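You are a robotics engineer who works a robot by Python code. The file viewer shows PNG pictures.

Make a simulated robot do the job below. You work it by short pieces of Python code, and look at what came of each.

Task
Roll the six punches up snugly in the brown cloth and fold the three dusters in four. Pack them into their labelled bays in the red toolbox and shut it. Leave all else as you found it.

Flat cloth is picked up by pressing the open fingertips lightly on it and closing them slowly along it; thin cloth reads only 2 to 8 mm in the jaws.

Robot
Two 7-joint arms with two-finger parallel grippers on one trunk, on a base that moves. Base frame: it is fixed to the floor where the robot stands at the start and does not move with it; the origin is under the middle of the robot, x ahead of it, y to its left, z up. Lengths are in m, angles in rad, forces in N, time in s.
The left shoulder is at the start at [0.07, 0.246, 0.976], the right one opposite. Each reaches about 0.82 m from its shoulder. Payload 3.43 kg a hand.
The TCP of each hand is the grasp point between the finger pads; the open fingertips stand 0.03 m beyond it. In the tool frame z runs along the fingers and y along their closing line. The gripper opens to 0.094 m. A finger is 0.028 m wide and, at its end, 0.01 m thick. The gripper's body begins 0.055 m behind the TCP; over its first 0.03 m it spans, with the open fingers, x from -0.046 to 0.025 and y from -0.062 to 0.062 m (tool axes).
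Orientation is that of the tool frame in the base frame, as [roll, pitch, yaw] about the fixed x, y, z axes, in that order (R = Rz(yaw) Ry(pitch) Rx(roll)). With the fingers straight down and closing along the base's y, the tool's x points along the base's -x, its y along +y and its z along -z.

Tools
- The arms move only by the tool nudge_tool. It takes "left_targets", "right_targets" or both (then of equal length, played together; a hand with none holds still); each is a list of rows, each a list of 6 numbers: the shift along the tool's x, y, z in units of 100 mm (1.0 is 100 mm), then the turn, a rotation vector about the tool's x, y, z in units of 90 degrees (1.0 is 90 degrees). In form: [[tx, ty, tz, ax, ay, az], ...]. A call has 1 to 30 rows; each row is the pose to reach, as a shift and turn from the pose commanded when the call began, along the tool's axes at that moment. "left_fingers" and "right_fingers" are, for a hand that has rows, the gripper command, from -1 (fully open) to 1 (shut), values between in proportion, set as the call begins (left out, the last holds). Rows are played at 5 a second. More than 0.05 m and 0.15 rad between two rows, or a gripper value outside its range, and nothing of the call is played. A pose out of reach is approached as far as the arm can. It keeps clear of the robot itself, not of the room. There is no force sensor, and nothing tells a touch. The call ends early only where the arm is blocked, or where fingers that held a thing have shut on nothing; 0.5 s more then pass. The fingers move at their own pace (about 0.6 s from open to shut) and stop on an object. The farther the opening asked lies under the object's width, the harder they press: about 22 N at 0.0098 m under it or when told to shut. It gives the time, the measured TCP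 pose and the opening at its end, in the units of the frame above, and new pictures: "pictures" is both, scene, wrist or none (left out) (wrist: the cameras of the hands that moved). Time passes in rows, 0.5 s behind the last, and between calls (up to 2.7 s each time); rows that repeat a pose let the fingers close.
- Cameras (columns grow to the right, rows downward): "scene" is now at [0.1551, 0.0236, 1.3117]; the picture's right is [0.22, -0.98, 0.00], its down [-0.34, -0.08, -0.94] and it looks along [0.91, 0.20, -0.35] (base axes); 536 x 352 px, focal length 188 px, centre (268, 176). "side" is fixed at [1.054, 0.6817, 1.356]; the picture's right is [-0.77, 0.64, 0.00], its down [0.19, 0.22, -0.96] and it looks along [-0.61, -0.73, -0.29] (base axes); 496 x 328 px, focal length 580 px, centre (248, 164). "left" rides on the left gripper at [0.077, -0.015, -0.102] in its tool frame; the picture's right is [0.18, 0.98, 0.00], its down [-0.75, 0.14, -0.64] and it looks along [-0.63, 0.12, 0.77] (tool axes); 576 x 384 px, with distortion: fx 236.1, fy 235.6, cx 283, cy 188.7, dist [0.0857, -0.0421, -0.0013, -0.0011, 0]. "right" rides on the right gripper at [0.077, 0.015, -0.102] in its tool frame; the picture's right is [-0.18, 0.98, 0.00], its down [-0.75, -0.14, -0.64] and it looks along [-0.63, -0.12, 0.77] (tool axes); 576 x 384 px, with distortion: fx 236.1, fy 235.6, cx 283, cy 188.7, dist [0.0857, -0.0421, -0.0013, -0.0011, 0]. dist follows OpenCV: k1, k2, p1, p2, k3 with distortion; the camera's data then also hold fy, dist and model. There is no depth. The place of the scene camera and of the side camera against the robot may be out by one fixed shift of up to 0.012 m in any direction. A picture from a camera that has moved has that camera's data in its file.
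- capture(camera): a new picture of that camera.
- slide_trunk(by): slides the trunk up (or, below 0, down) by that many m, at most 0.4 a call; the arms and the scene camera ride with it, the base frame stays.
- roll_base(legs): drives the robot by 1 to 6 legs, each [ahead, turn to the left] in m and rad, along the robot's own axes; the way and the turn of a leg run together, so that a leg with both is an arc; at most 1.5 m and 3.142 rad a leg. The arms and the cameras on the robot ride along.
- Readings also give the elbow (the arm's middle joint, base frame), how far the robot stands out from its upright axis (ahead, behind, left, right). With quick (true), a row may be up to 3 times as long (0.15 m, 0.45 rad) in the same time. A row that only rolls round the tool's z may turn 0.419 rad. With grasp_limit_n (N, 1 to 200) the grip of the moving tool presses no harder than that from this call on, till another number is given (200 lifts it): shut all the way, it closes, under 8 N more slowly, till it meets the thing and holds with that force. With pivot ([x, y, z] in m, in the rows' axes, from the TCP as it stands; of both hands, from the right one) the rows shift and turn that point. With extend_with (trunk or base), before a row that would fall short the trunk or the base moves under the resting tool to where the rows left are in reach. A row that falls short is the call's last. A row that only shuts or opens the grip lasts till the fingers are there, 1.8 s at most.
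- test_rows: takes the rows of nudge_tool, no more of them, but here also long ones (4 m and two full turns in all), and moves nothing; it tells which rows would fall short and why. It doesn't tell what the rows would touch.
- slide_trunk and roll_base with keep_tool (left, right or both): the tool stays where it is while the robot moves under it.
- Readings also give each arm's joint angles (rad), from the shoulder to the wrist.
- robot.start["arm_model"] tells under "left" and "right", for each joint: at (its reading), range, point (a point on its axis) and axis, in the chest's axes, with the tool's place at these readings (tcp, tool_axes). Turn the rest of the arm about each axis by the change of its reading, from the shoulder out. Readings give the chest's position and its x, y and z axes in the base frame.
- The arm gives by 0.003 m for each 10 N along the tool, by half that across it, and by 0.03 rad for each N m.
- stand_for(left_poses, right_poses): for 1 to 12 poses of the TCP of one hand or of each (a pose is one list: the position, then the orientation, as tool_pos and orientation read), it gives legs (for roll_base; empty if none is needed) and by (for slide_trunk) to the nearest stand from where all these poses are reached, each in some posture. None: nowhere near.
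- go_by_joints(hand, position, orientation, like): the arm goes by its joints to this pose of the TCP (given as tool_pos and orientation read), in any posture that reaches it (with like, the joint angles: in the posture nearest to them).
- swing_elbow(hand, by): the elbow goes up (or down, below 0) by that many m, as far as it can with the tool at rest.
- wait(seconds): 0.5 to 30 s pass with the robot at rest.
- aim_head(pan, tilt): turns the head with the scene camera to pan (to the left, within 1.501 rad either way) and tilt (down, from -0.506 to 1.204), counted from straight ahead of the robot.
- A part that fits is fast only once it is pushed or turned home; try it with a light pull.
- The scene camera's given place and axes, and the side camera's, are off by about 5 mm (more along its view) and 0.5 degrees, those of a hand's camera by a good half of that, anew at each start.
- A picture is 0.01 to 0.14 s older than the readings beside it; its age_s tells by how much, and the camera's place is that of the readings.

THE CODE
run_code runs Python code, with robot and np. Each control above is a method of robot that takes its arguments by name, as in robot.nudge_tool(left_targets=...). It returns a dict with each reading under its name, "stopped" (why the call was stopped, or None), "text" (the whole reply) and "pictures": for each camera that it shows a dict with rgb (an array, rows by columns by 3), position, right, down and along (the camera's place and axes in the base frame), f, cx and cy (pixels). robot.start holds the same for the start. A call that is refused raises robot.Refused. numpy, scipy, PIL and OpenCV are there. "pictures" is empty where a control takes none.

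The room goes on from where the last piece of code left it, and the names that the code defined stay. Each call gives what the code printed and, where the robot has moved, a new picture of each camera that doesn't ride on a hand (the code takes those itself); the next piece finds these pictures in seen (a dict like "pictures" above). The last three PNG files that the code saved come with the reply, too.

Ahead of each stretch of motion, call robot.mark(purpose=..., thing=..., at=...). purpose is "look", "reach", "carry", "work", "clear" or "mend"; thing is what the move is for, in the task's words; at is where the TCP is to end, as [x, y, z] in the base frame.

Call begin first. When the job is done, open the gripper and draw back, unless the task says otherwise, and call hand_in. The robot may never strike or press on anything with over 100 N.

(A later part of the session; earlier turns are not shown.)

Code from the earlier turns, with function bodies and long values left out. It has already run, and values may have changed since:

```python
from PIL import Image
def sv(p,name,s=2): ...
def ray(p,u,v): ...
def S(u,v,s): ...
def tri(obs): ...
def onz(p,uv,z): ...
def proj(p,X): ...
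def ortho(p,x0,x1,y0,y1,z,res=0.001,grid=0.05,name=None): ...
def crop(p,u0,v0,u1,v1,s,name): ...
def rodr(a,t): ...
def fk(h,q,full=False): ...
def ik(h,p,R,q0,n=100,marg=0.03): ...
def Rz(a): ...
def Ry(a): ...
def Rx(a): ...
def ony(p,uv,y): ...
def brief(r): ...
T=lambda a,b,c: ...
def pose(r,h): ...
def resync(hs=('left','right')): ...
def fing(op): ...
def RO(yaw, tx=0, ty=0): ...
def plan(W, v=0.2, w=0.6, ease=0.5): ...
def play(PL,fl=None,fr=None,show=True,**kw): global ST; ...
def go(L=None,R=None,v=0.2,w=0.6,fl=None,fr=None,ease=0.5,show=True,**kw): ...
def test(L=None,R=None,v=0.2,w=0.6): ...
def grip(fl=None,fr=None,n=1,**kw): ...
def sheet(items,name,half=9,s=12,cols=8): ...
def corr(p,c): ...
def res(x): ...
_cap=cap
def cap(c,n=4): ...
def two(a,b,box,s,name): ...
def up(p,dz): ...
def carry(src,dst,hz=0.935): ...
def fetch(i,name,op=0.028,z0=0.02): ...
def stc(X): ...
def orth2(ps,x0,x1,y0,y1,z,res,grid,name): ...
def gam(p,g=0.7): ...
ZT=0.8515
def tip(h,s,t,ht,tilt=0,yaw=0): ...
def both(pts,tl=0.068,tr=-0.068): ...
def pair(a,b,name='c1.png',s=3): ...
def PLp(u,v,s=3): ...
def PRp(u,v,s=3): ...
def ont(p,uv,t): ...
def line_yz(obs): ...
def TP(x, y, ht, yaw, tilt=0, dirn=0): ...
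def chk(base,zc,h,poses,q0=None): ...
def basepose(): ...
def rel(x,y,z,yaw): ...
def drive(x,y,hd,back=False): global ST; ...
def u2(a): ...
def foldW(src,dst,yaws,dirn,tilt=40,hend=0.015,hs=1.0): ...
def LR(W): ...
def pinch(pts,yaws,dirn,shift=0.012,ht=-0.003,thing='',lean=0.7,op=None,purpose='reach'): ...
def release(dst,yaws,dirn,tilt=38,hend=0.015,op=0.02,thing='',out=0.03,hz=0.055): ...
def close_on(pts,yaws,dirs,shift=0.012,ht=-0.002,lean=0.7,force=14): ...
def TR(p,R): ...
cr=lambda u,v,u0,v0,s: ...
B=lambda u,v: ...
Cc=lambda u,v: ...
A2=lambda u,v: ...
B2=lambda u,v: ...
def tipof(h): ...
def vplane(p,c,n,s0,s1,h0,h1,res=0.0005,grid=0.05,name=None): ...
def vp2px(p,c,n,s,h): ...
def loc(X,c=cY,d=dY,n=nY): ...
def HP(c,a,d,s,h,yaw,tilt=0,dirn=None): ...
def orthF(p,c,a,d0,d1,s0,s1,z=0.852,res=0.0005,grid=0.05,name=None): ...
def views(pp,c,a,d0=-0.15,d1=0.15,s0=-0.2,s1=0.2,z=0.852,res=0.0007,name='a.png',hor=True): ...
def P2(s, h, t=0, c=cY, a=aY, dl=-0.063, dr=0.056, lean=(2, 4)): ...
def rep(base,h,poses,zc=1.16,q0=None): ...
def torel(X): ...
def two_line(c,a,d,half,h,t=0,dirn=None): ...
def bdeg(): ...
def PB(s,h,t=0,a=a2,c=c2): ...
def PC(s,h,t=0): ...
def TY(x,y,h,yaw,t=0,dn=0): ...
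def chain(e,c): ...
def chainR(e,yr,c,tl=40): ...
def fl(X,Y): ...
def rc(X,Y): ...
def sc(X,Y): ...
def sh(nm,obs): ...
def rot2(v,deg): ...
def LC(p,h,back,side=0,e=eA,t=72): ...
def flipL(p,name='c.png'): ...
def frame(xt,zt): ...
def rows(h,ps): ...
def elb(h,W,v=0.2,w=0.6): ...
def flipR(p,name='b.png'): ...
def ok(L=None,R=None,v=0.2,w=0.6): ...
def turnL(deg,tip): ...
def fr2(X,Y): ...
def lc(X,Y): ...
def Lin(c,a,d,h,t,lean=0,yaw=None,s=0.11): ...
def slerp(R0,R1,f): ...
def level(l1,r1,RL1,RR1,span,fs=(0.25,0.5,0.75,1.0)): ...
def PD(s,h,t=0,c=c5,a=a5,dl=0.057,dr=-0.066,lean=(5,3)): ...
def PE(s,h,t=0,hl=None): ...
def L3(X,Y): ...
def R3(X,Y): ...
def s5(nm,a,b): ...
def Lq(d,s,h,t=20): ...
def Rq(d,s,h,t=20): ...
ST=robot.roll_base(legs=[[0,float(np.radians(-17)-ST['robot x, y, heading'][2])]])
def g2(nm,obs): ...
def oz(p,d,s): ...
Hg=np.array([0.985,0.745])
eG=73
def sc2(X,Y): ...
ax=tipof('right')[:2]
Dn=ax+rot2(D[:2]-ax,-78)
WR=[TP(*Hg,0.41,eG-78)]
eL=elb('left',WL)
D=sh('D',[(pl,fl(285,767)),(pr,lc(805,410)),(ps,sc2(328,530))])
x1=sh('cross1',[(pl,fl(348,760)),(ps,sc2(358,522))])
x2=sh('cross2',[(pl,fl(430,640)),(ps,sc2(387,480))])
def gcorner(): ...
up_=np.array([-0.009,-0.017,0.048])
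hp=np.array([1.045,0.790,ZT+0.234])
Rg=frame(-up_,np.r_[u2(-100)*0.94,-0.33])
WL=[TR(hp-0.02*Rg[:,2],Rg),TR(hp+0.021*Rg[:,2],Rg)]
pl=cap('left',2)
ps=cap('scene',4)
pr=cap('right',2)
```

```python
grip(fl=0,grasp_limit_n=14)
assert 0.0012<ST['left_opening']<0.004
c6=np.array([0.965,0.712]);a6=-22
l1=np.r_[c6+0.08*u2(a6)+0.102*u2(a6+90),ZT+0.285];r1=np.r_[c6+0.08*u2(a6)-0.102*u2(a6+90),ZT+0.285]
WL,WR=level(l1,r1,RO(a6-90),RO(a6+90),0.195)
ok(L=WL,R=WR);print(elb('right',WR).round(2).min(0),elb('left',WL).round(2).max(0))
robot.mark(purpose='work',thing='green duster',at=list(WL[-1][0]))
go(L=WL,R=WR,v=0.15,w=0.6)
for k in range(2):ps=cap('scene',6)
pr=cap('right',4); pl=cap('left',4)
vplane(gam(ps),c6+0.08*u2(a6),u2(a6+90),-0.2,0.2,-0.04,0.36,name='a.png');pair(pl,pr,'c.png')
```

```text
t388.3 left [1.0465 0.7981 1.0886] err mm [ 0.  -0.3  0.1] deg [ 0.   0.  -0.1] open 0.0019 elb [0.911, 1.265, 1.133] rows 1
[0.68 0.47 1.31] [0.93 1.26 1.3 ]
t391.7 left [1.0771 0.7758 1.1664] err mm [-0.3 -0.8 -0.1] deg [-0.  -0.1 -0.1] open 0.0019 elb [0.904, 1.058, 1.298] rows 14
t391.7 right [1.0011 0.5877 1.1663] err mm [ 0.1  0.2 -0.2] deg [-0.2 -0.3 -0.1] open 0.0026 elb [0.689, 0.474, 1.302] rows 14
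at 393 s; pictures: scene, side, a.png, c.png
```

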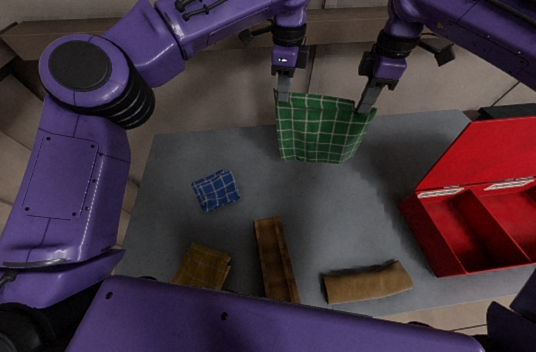

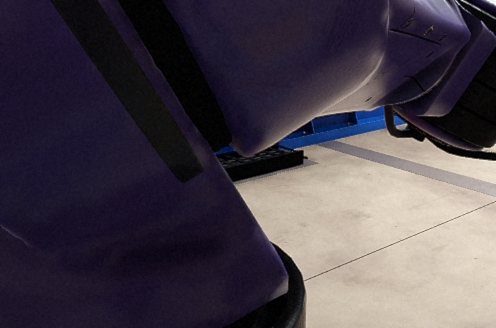

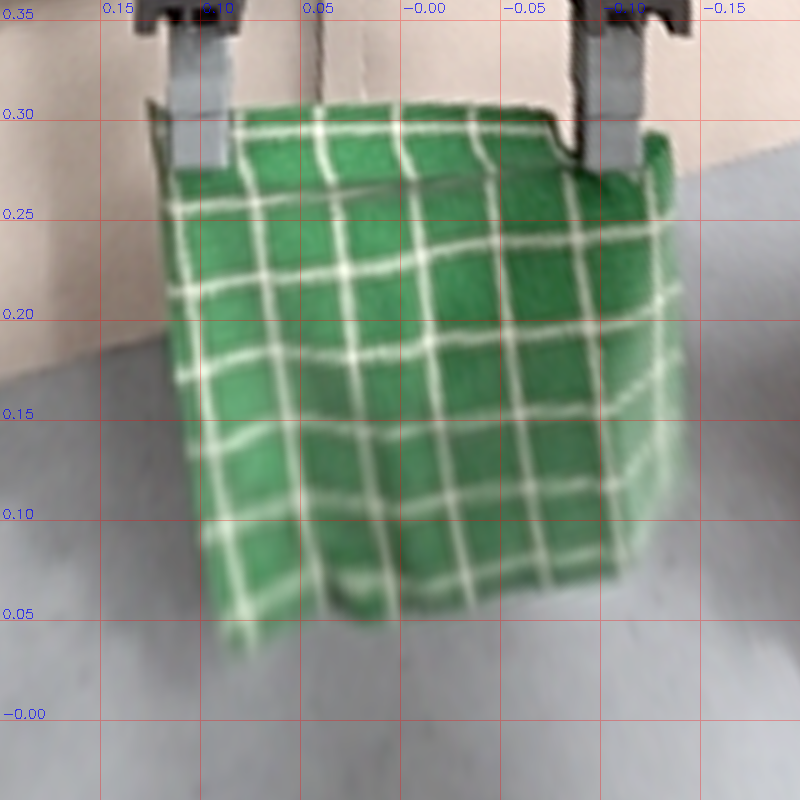

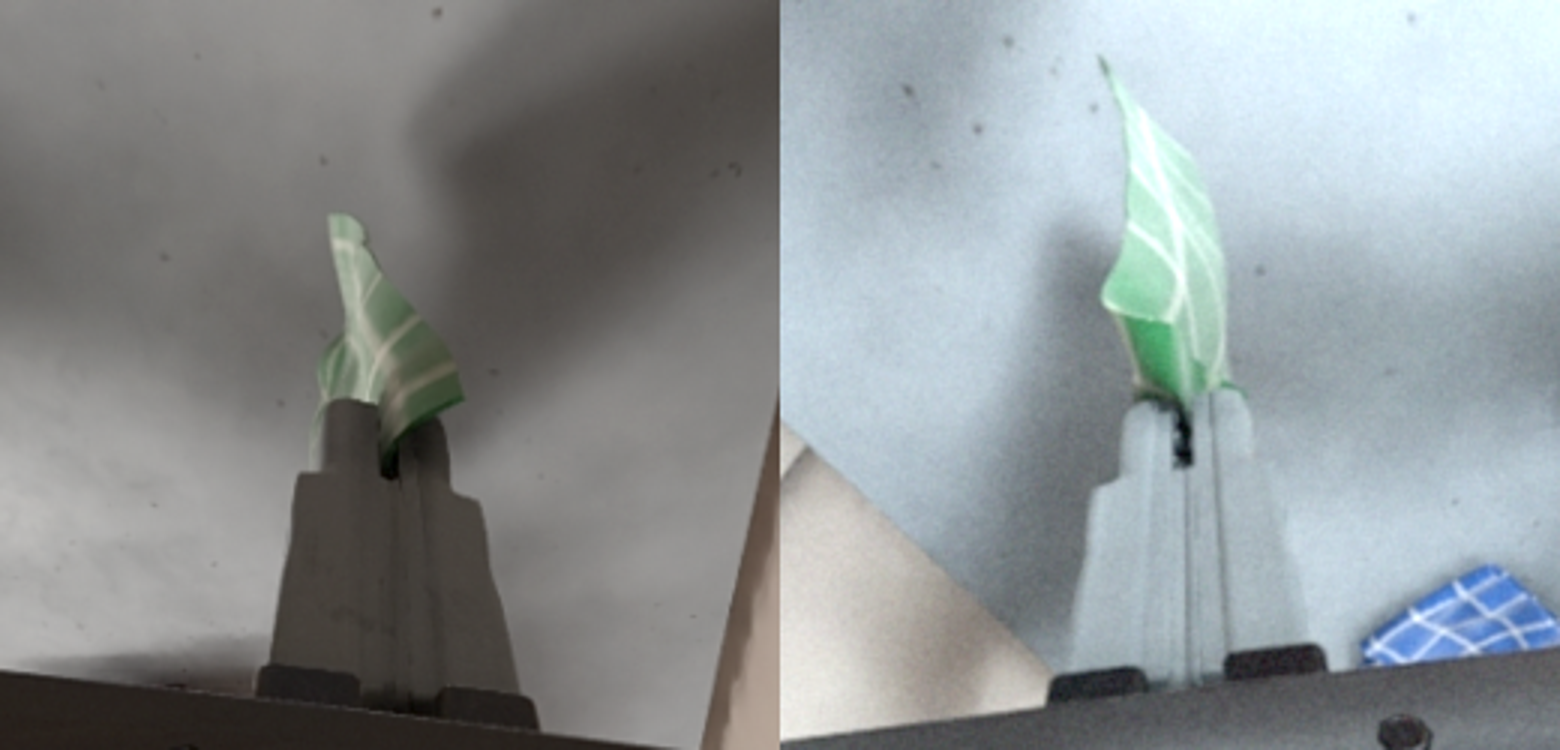

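```python
c0=c6+0.08*u2(a6);n6=u2(a6+90);d6=u2(a6)
X,e=tri([(ps,vp2px(ps,c0,n6,0.083,0.033)),(pl,(160+333/3,215/3))]);print(e,loc(X,c6,d6,n6))
X,e=tri([(ps,vp2px(ps,c0,n6,-0.142,0.122)),(pr,(150+(1102-780)/3,57/3))]);print(e,loc(X,c6,d6,n6))
crop(gam(ps),260,80,390,180,8,'a.png')
```

```text
[0.0019, 0.0019] [0.0657 0.0834 0.0495]
[0.0034, 0.0034] [ 0.1017 -0.1543  0.0973]
at 393 s; pictures: a.png
```

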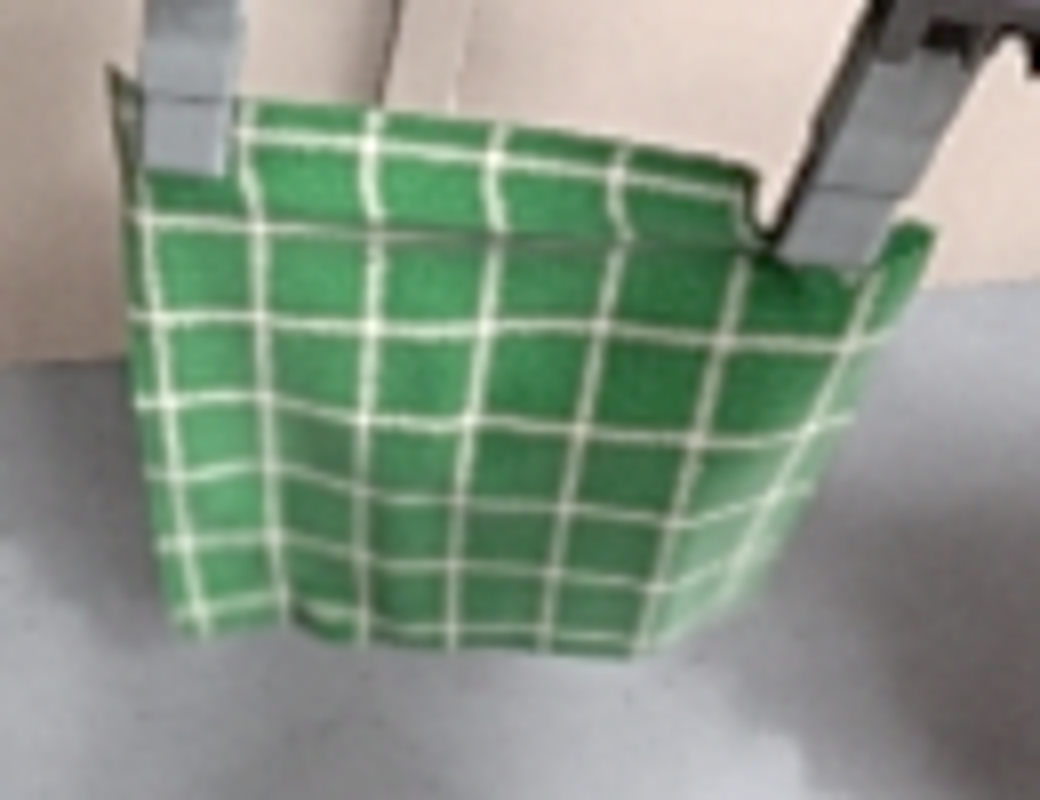

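```python
WL=[HP(c6,a6,d,0.101,h,a6-90) for d,h in[(0.066,0.236),(0.012,0.193),(-0.05,0.15),(-0.115,0.105)]]
WR=[HP(c6,a6,d,-0.101,h,a6+90) for d,h in[(0.066,0.204),(0.014,0.163),(-0.044,0.124),(-0.103,0.085)]]
ok(L=WL,R=WR,v=0.12);eR=elb('right',WR);eL=elb('left',WL);print(eR[-1].round(2),eL[-1].round(2));assert eL[:,1].max()<1.4
robot.mark(purpose='work',thing='green duster',at=list(WL[-1][0]))
go(L=WL,R=WR,v=0.12)
ps=cap('scene',6);pr=cap('right',3); pl=cap('left',3)
views([pl,ps,pr],c6,a6)
pair(pl,pr,'c.png')
```

```text
[0.63 0.4  1.23] [0.92 1.17 1.27]
t397.4 left [0.8956 0.8479 0.9859] err mm [-0.6 -0.8 -0.6] deg [-0.  -0.1  0. ] open 0.0019 elb [0.923, 1.169, 1.27] rows 16
t397.4 right [0.8316 0.6564 0.9663] err mm [-0.1 -0.5 -0.2] deg [-0.1 -0.3 -0.2] open 0.0026 elb [0.628, 0.401, 1.235] rows 16
at 397 s; pictures: scene, side, a.png, c.png
```

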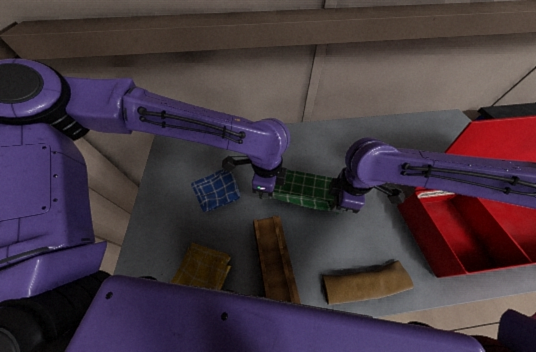

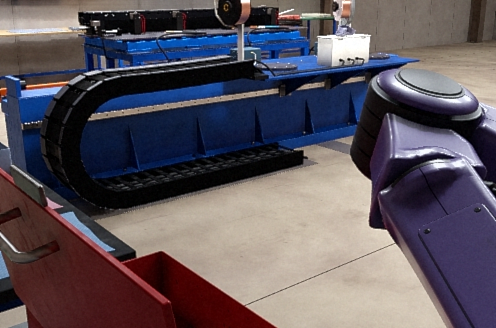

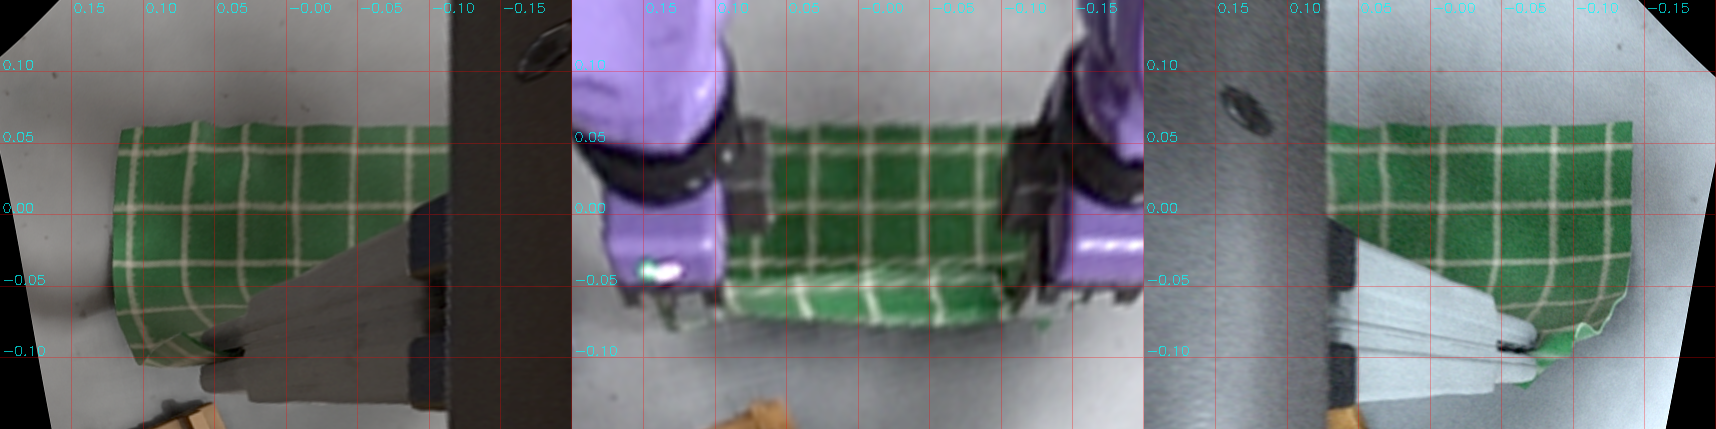

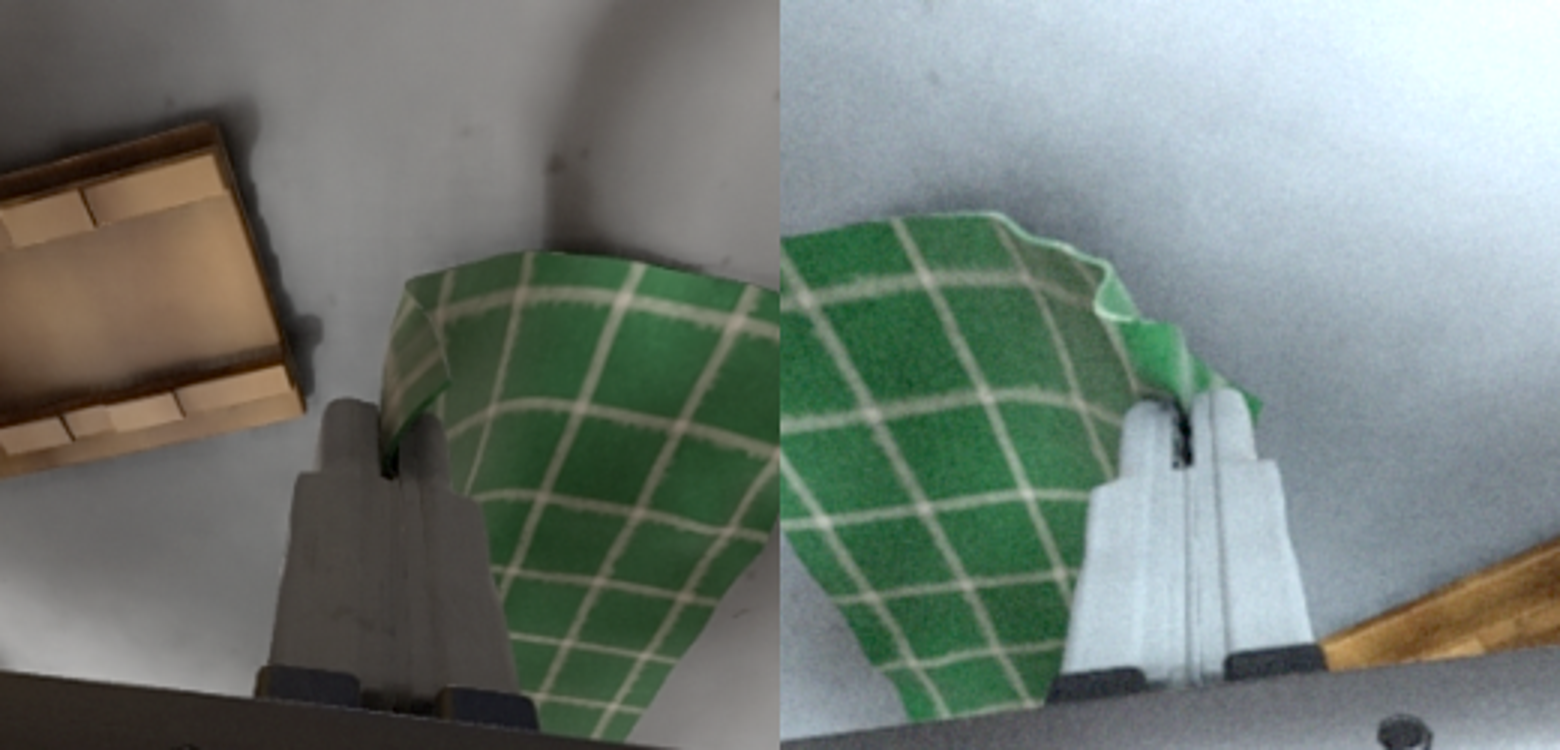

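```python
WL=[HP(c6,a6,d,s,h,a6-90,t) for d,s,h,t in[(-0.083,0.099,0.097,4),(-0.035,0.096,0.08,12),(0.0,0.094,0.052,20),(0.016,0.093,0.027,24),(0.023,0.093,0.012,26)]]
WR=[HP(c6,a6,d,s,h,a6+90,t) for d,s,h,t in[(-0.082,-0.103,0.075,5),(-0.048,-0.106,0.06,14),(-0.02,-0.108,0.04,24),(-0.006,-0.109,0.022,30),(-0.001,-0.109,0.012,32)]]
ok(L=WL,R=WR,v=0.12)
robot.mark(purpose='work',thing='green duster',at=list(WL[-1][0]))
go(L=WL,R=WR,v=0.12)
ps=cap('scene',6);pr=cap('right',3); pl=cap('left',3)
views([pl,ps,pr],c6,a6)
pair(pl,pr,'c.png')
```

```text
t400.0 left [1.0332 0.7844 0.8906] err mm [-0.2 -0.3  0.1] deg [-0.  -0.1 -0.1] open 0.0019 elb [0.925, 1.019, 1.151] rows 11
t400.0 right [0.938  0.6053 0.8887] err mm [ 0.  -0.1 -0.2] deg [ 0.2 -0.3 -0.2] open 0.0026 elb [0.733, 0.47, 1.172] rows 11
at 400 s; pictures: scene, side, a.png, c.png
```

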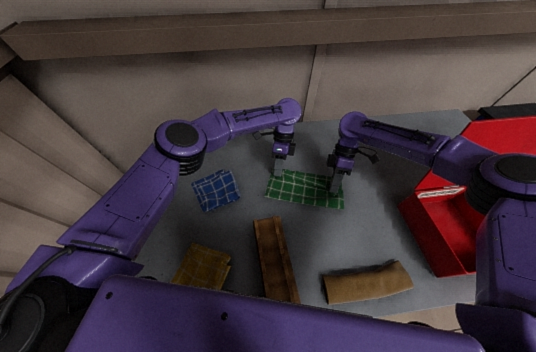

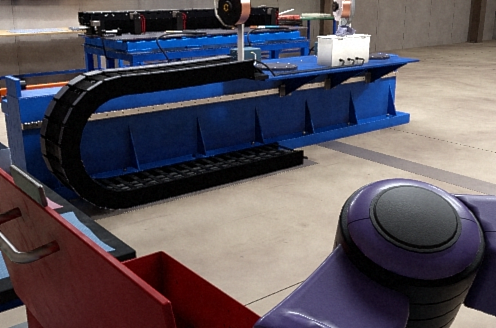

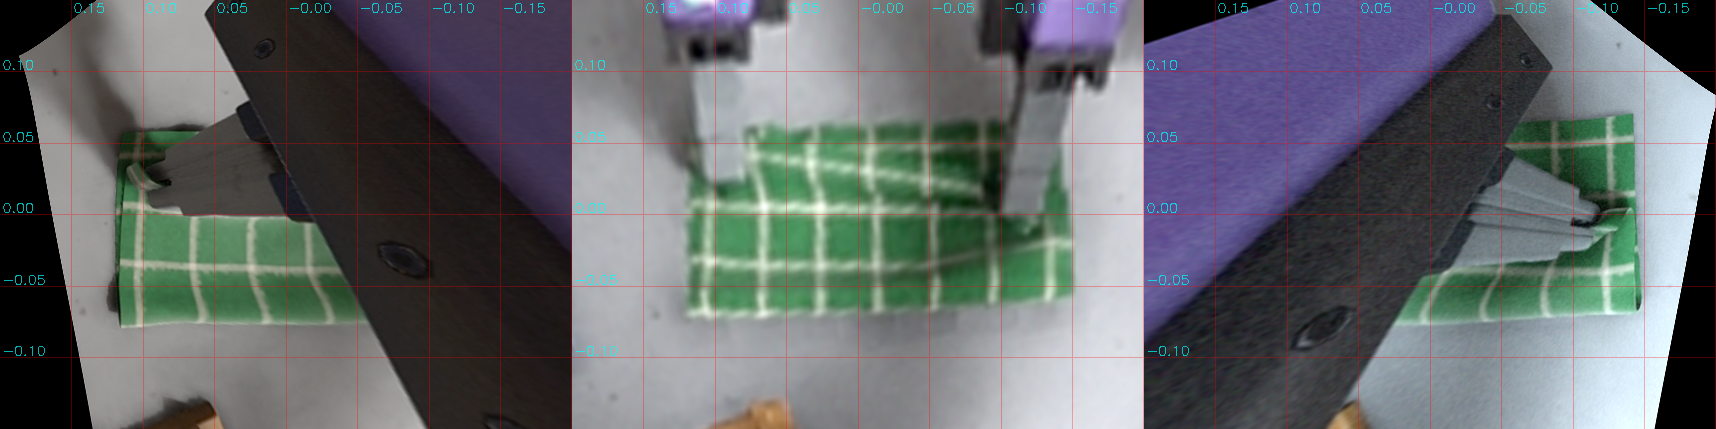

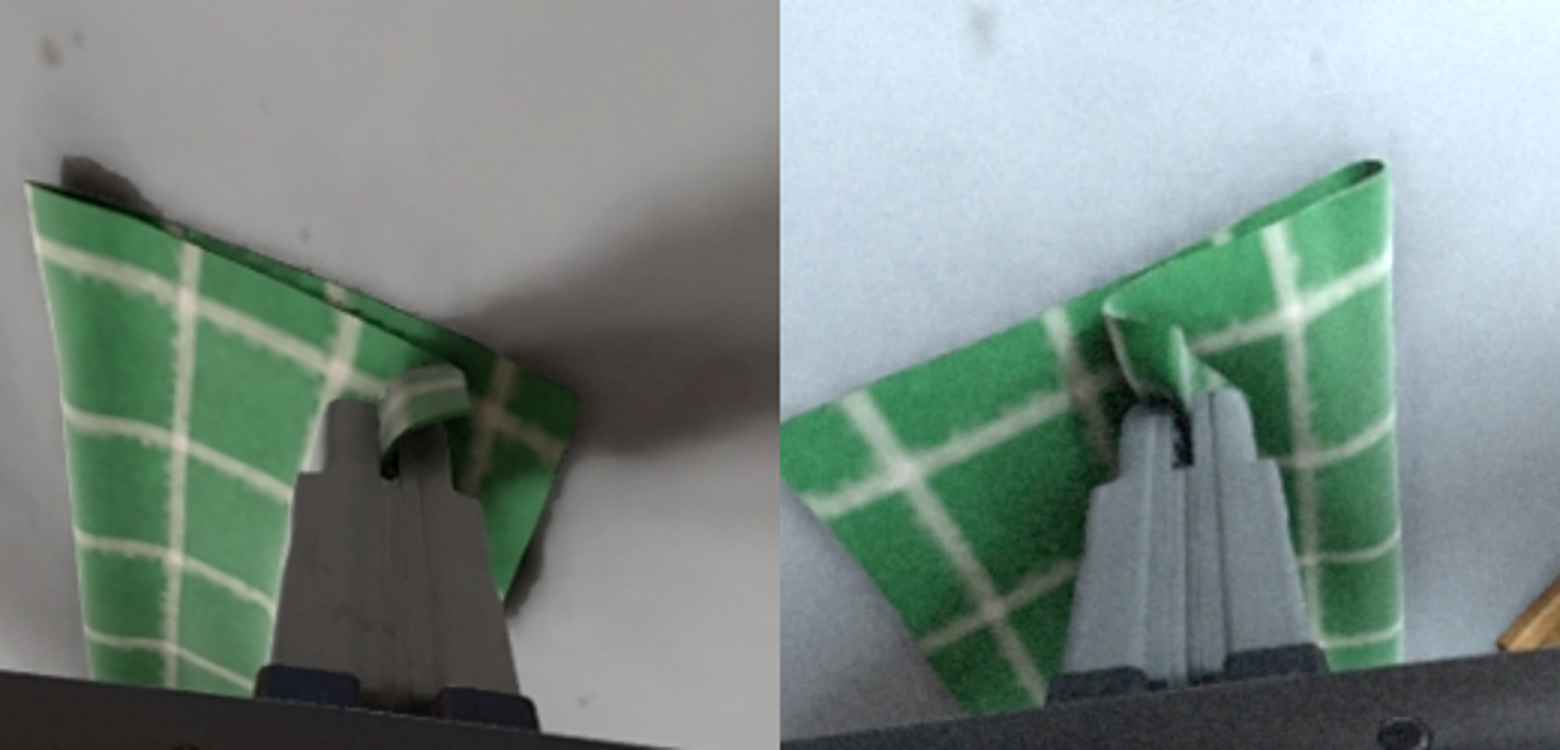

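```python
WL=[HP(c6,a6,d,0.093,h,yw,t) for d,h,yw,t in[(0.034,0.011,a6-90,21),(0.05,0.008,a6-90,12),(0.066,0.010,a6-90,4),(0.062,0.045,a6-85,0)]]+[HP(c6,a6,-0.02,0.08,0.075,a6-48)]
WR=[HP(c6,a6,d,s,h,yw,t) for d,s,h,yw,t in[(0.014,-0.111,0.011,a6+90,25),(0.038,-0.115,0.008,a6+90,14),(0.064,-0.118,0.009,a6+90,5),(0.07,-0.112,0.045,a6+96,0)]]+[HP(c6,a6,0.07,-0.075,0.075,a6+132)]
ok(L=WL,R=WR,v=0.06)
robot.mark(purpose='clear',thing='green duster',at=list(WL[-1][0]))
go(L=WL,R=WR,v=[0.05,0.05,0.06,0.1,0.16],fl=0.014,fr=0.014)
ps=cap('scene',6);pr=cap('right',3); pl=cap('left',3)
views([pl,ps,pr],c6,a6,-0.13,0.13,-0.18,0.18,res=0.0006)
Image.fromarray(np.hstack([gam(pl)['rgb'][0:240,80:400],gam(pr)['rgb'][0:240,200:520]])).resize((1920,720),Image.BICUBIC).save('c.png')
```

```text
t403.5 left [0.9763 0.7929 0.9559] err mm [-0.1 -0.8 -0.6] deg [ 0.2 -0.   0.2] open 0.0141 elb [0.921, 1.096, 1.277] rows 15
t403.5 right [1.0015 0.6154 0.9562] err mm [-0.3 -0.8 -0.3] deg [-0.2 -0.2 -0.1] open 0.0141 elb [0.713, 0.452, 1.201] rows 15
at 404 s; pictures: scene, side, a.png, c.png
```

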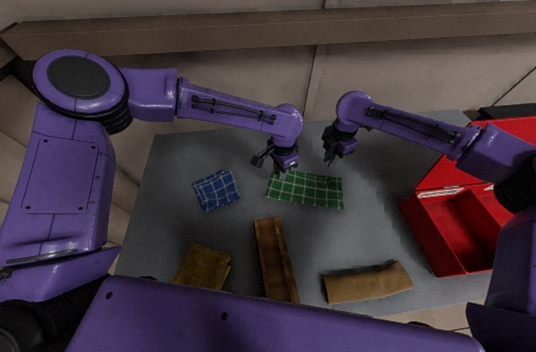

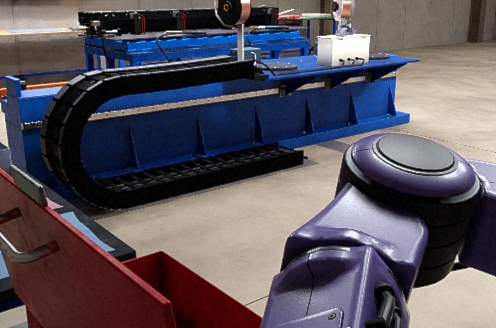

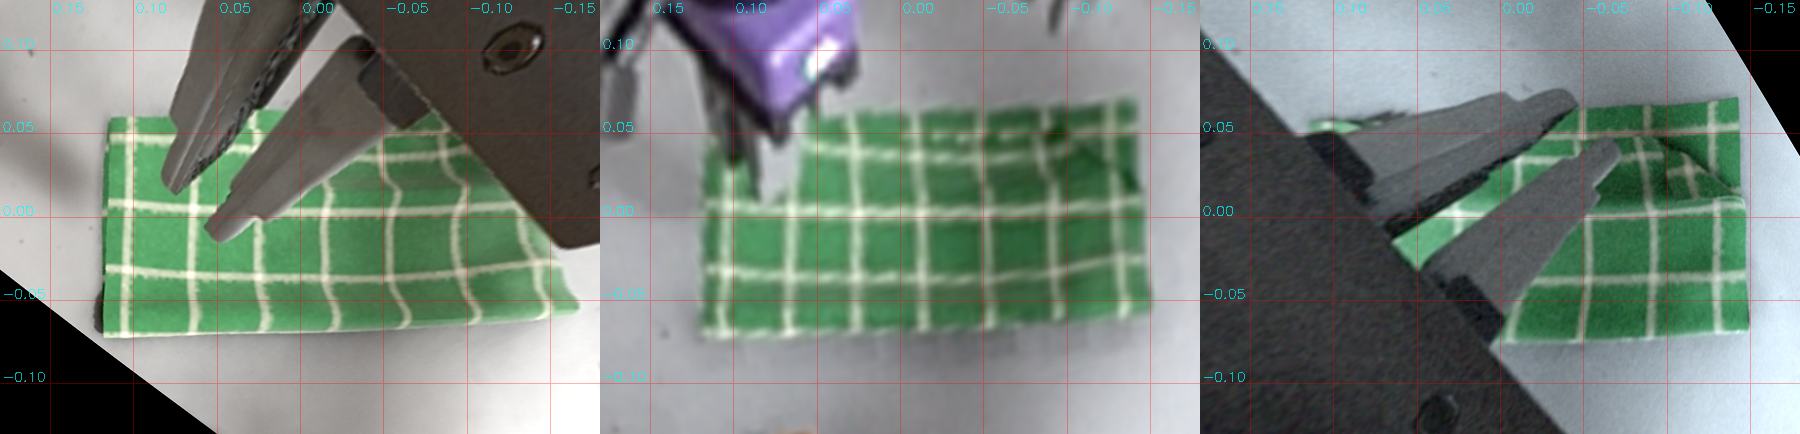

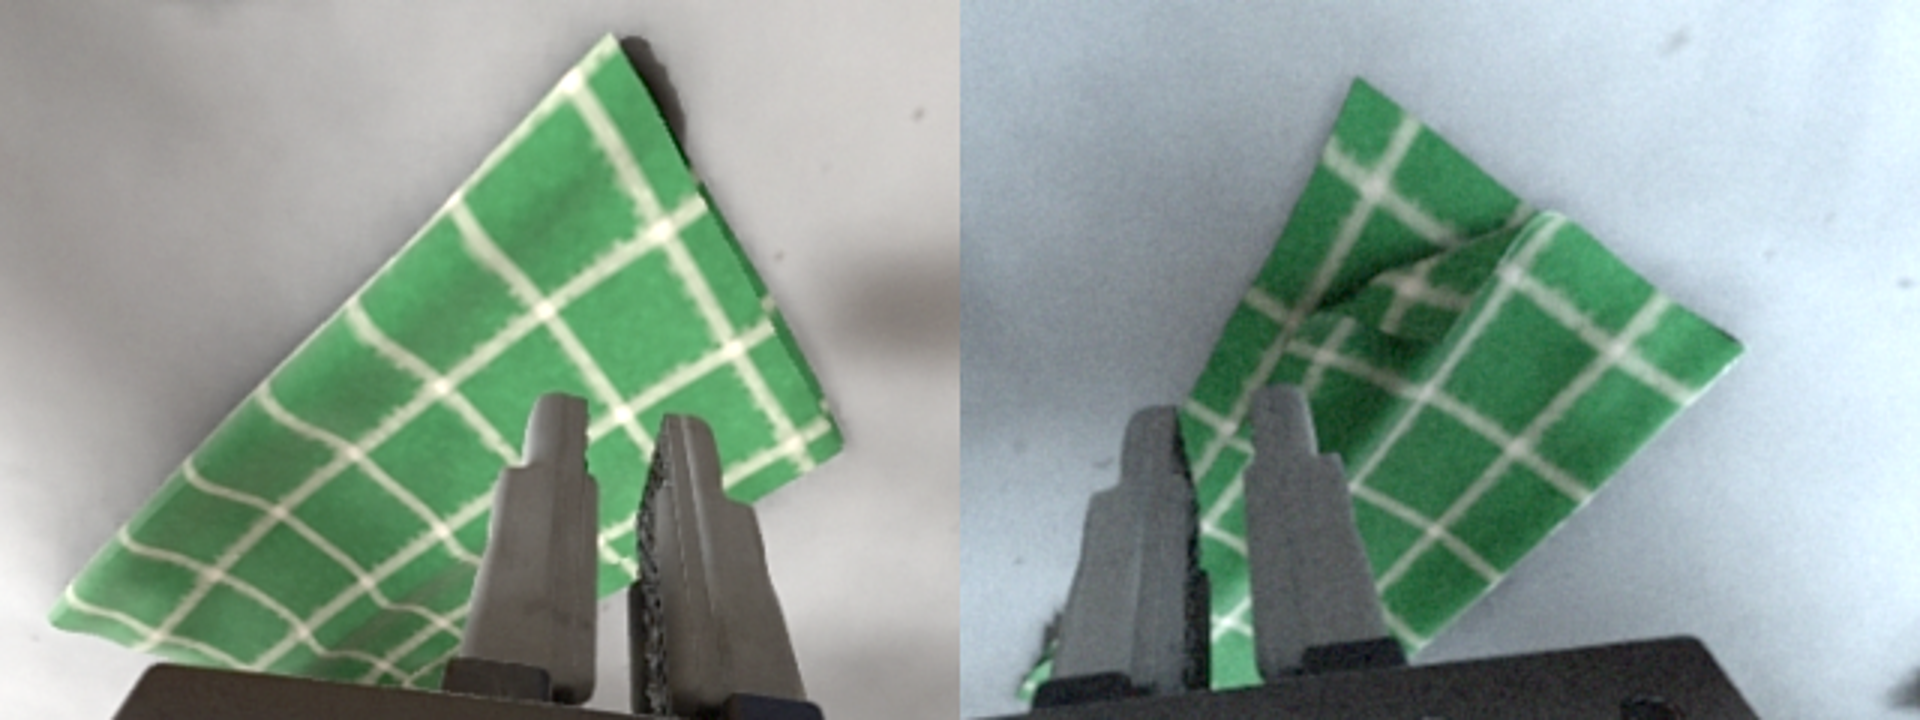

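```python
pr=cap('right',12);ps=cap('scene',12);pl=cap('left',8)
crop(gam(pr),295,45,415,145,10,'c.png');crop(gam(ps),310,165,355,215,18,'b.png');crop(gam(pl),110,170,260,240,8,'a.png')
```

```text
at 404 s; pictures: c.png, b.png, a.png
```

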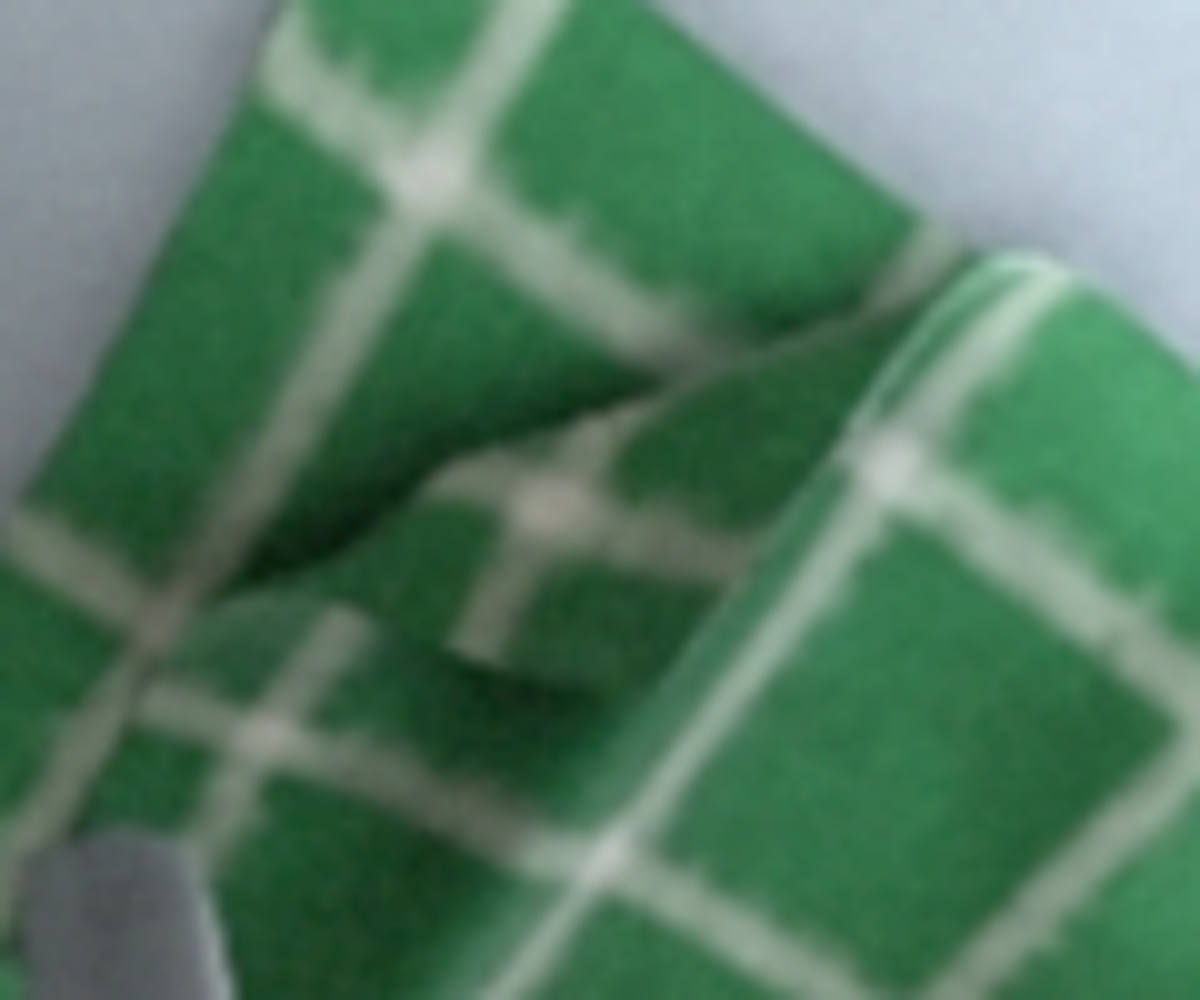

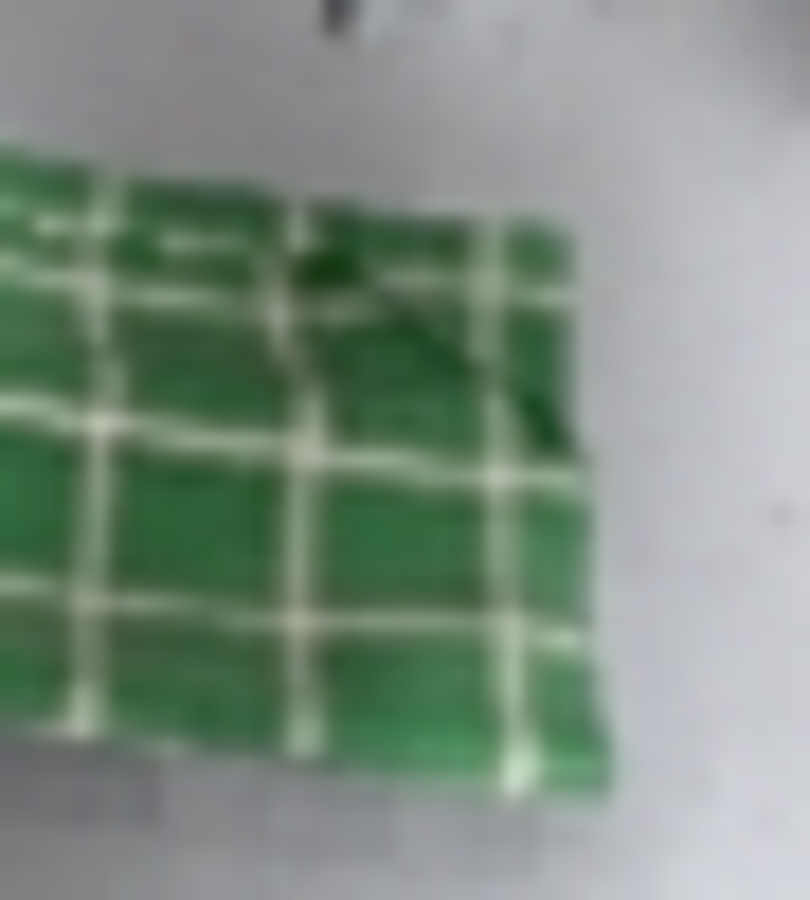

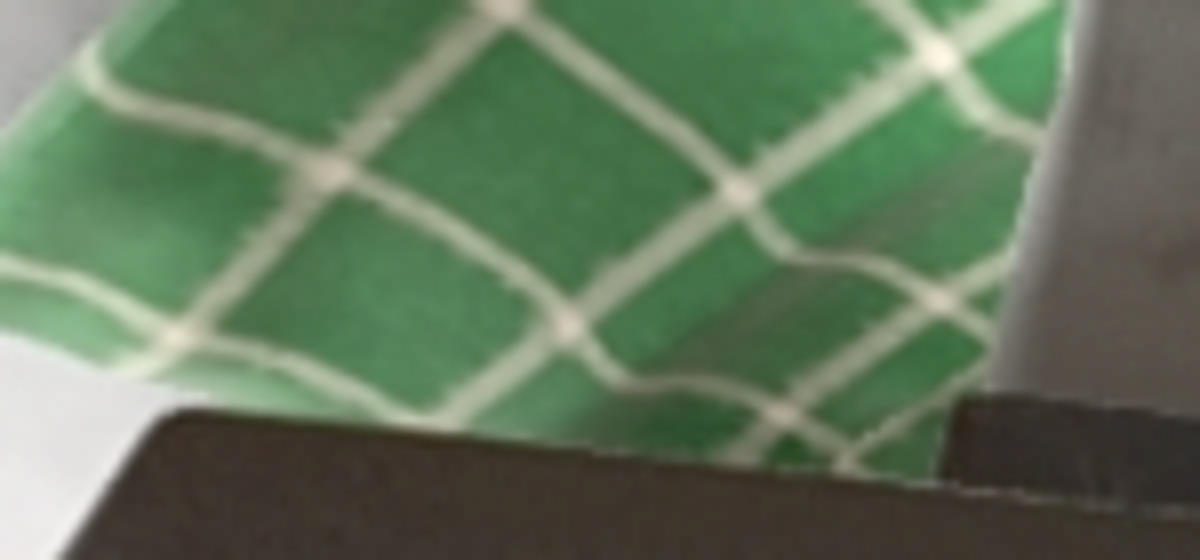

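```python
mv=a6-53
def Lp(d,s,h,t=20):return HP(c6,a6,d,s,h,a6+15,t,a6+195)
def Rs(u,h,t=20):
    p=np.array([-0.004,-0.072])+u*np.array([0.6,-0.8]);return HP(c6,a6,p[0],p[1],h,mv+180,t,mv)
WL=[Lp(-0.035,0.005,0.04,16),Lp(-0.037,0.0,0.012),Lp(-0.037,0.0,0.0005)]
WR=[Rs(0.012,0.045,14),Rs(0,0.02),Rs(0,0.008)]
WR2=[Rs(0.004,0.005),Rs(0.085,0.005)]
test(L=WL+[WL[-1]]*2,R=WR+WR2,v=0.05)
```

```text
26 rows: every row is in reach
at 404 s; pictures: scene, side
```

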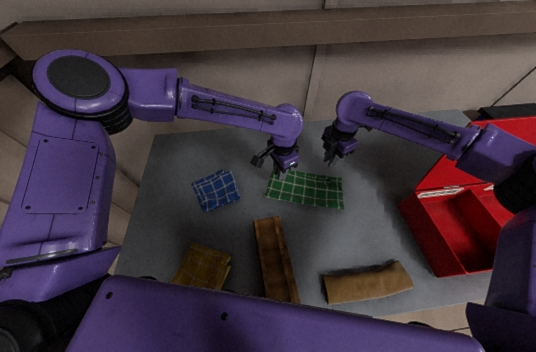

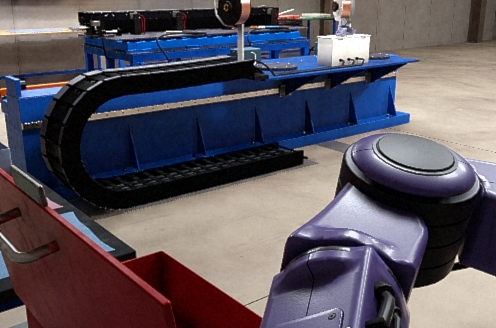

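```python
pd=_cap('side',4);crop(gam(ps),390,100,536,290,6,'a.png');crop(gam(pd),0,150,260,328,5,'b.png')
def segdist(a,b,pts):
    t=np.clip(((pts-a)@(b-a))/((b-a)@(b-a)),0,1);return np.linalg.norm(pts-(a+t[:,None]*(b-a)),axis=1).min()
LID=np.array([[0.855+0.015*f+0.03*(y-0.2)*0.0,y,0.95+0.23*f] for f in np.linspace(0,1,12) for y in np.linspace(-0.05,0.42,24)])
def armpts(h,W,v=0.2,w=0.6):
    PL=plan({h:W},v,w)[h];b=bdeg();B=Rz(b[2]);c=np.array(ST['chest position']);q=np.array(ST[h+'_joint angles']);out=[]
    for p,R in PL:
        q,e=ik(h,B.T@(p-c),B.T@R,q,25,0.08);pts=fk(h,q,True)[2];out.append((pts@B.T+c,p,R))
    return out
def lidclear(h,W,obs=None):
    obs=LID if obs is None else obs;r=[]
    for pts,p,R in armpts(h,W):
        r.append([segdist(pts[1],pts[3],obs)-0.065,segdist(pts[3],pts[5],obs)-0.045,segdist(pts[5],p-0.06*R[:,2],obs)-0.065,segdist(p+R@[0.06,0,-0.11],p+R@[0.08,0,-0.1],obs)-0.025])
    return np.array(r).min(0).round(3)
print(lidclear('right',WR+WR2))
```

```text
[ 0.099 -0.004  0.069  0.109]
at 404 s; pictures: a.png, b.png
```

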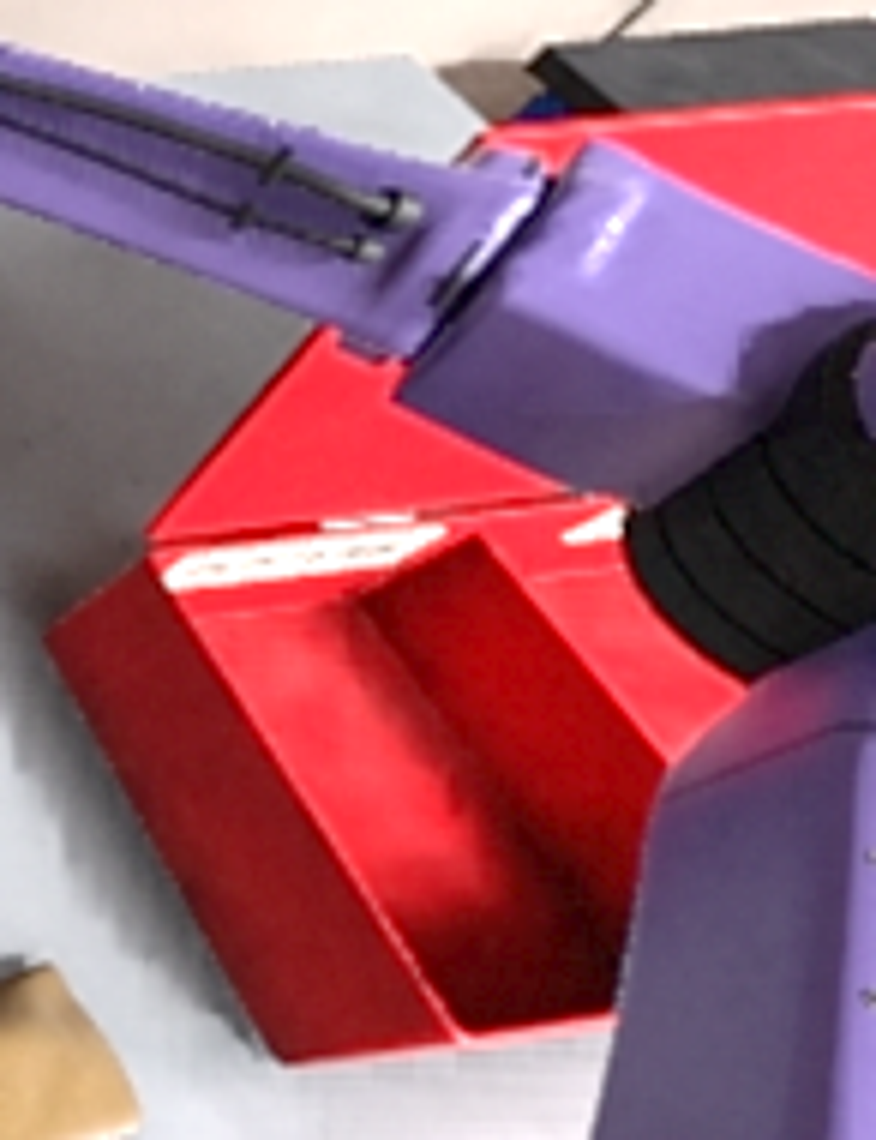

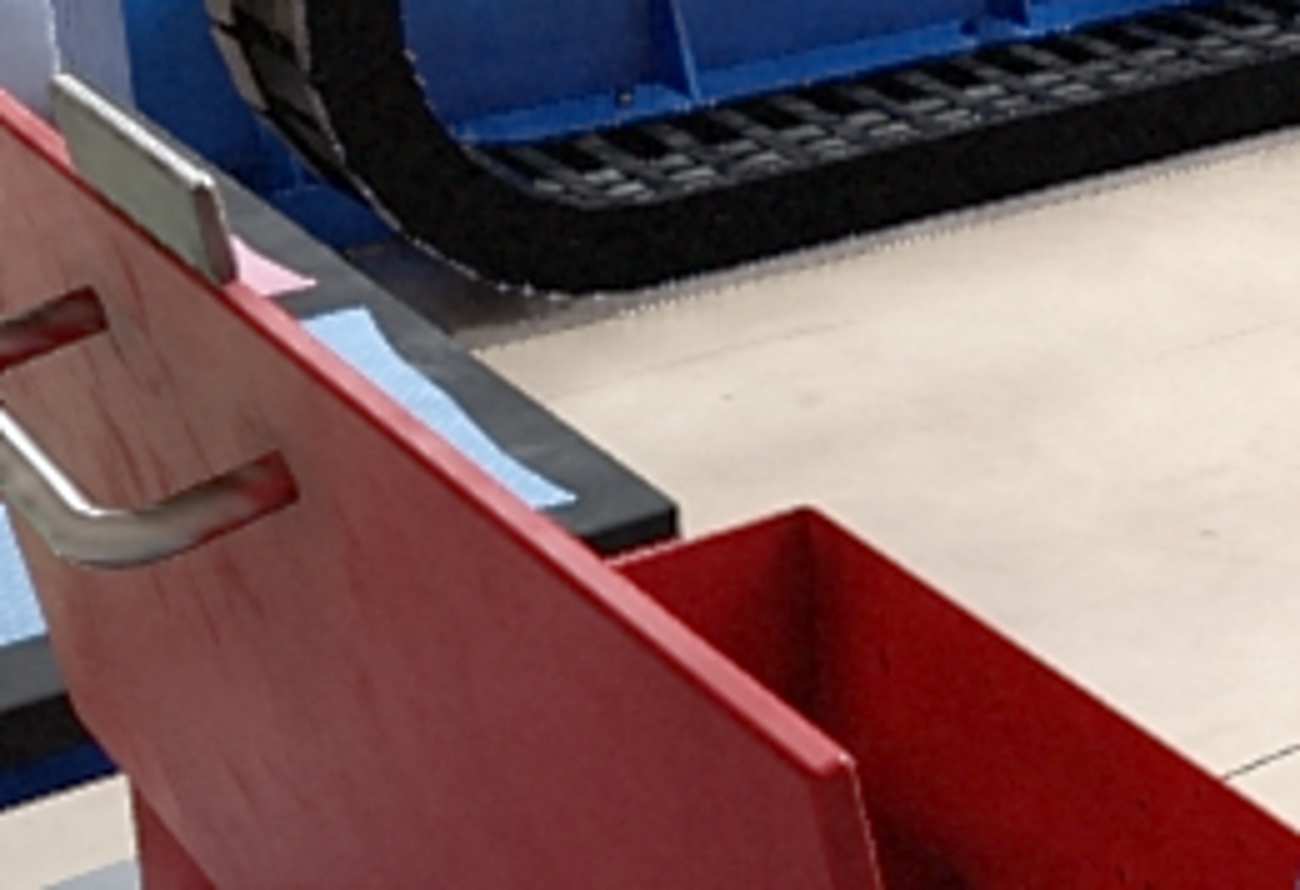

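```python
X,e=tri([(ps,(390+484/6-0.4,100+127/6-0.4)),(pd,(846/5-0.4,150+760/5-0.4))]);print('lid top left',X,e)
print('hinge left',onz(ps,(390+148/6-0.4,100+541/6-0.4),0.95).round(3),'front left rim',onz(ps,(390+458/6-0.4,100+1040/6-0.4),0.95).round(3),'foot',onz(ps,(390+282/6-0.4,100+1062/6-0.4),0.85).round(3),onz(ps,(390+45/6-0.4,100+637/6-0.4),0.85).round(3))
def Rs(u,h,t=20,dn=a6-10):
    p=np.array([-0.004,-0.072])+u*np.array([0.6,-0.8]);return HP(c6,a6,p[0],p[1],h,dn+180,t,dn)
WR=[Rs(0.012,0.045,14),Rs(0,0.02),Rs(0,0.008)]
WR2=[Rs(0.004,0.005),Rs(0.085,0.005)]
test(L=WL+[WL[-1]]*2,R=WR+WR2,v=0.05);print(lidclear('right',WR+WR2))
```

```text
lid top left [0.8888 0.4093 1.1704] [0.001, 0.001]
hinge left [0.845 0.412 0.95 ] front left rim [0.623 0.422 0.95 ] foot [0.624 0.414 0.85 ] [0.839 0.408 0.85 ]
26 rows: every row is in reach
[0.093 0.017 0.116 0.182]
at 404 s; pictures: scene, side
```

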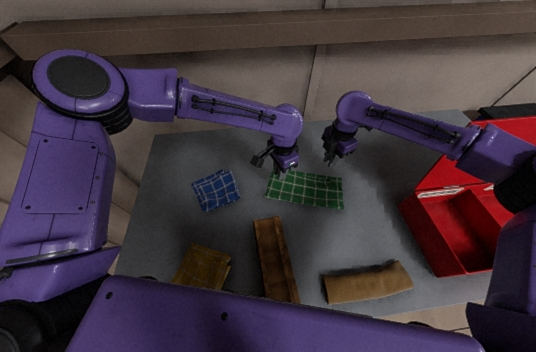

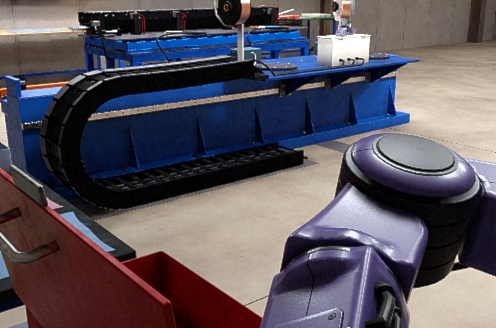

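```python
LID=np.array([[0.845+0.044*f-0.035*(0.41-y),y,0.95+0.22*f] for f in np.linspace(0,1,12) for y in np.linspace(-0.06,0.412,24)])
def Rs(u,h,t=20,dn=a6):
    p=np.array([-0.006,-0.076])+u*np.array([0.6,-0.8]);return HP(c6,a6,p[0],p[1],h,dn+180,t,dn)
WR=[Rs(0.012,0.045,14),Rs(0,0.02),Rs(0,0.008)]
WR2=[Rs(0.004,0.005),Rs(0.08,0.005)]
ok(L=WL+[WL[-1]]*2,R=WR+WR2,v=0.05);cl=lidclear('right',WR+WR2);print(cl);assert cl.min()>0.025
robot.mark(purpose='work',thing='green duster',at=list(WR2[-1][0]))
go(L=WL,R=WR,v=[0.15,0.1,0.05],fl=0.042,fr=0.005,grasp_limit_n=14)
pr=cap('right',3);crop(gam(pr),160,20,420,220,4,'b.png')
go(R=WR2,v=[0.03,0.05])
pr=cap('right',3);crop(gam(pr),160,20,420,220,4,'c.png');ps=cap('scene',6);crop(gam(ps),250,150,360,225,9,'a.png')
```

```text
[0.105 0.035 0.131 0.181]
t407.9 left [0.9203 0.7266 0.8845] err mm [-0.2 -0.5  4.3] deg [ 0.1 -0.3  0.2] open 0.0419 elb [0.859, 0.972, 1.299] rows 16
t407.9 right [0.9403 0.639  0.8879] err mm [-0.2 -0.9  0.2] deg [-0.1 -0.1  0. ] open 0.0048 elb [0.718, 0.454, 1.147] rows 16
t410.4 right [0.9609 0.5619 0.886 ] err mm [-0.1 -0.7  1.3] deg [ 0. -0. -0.] open 0.0048 elb [0.709, 0.4451, 1.143] rows 11
at 410 s; pictures: scene, side, b.png, c.png, a.png
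```

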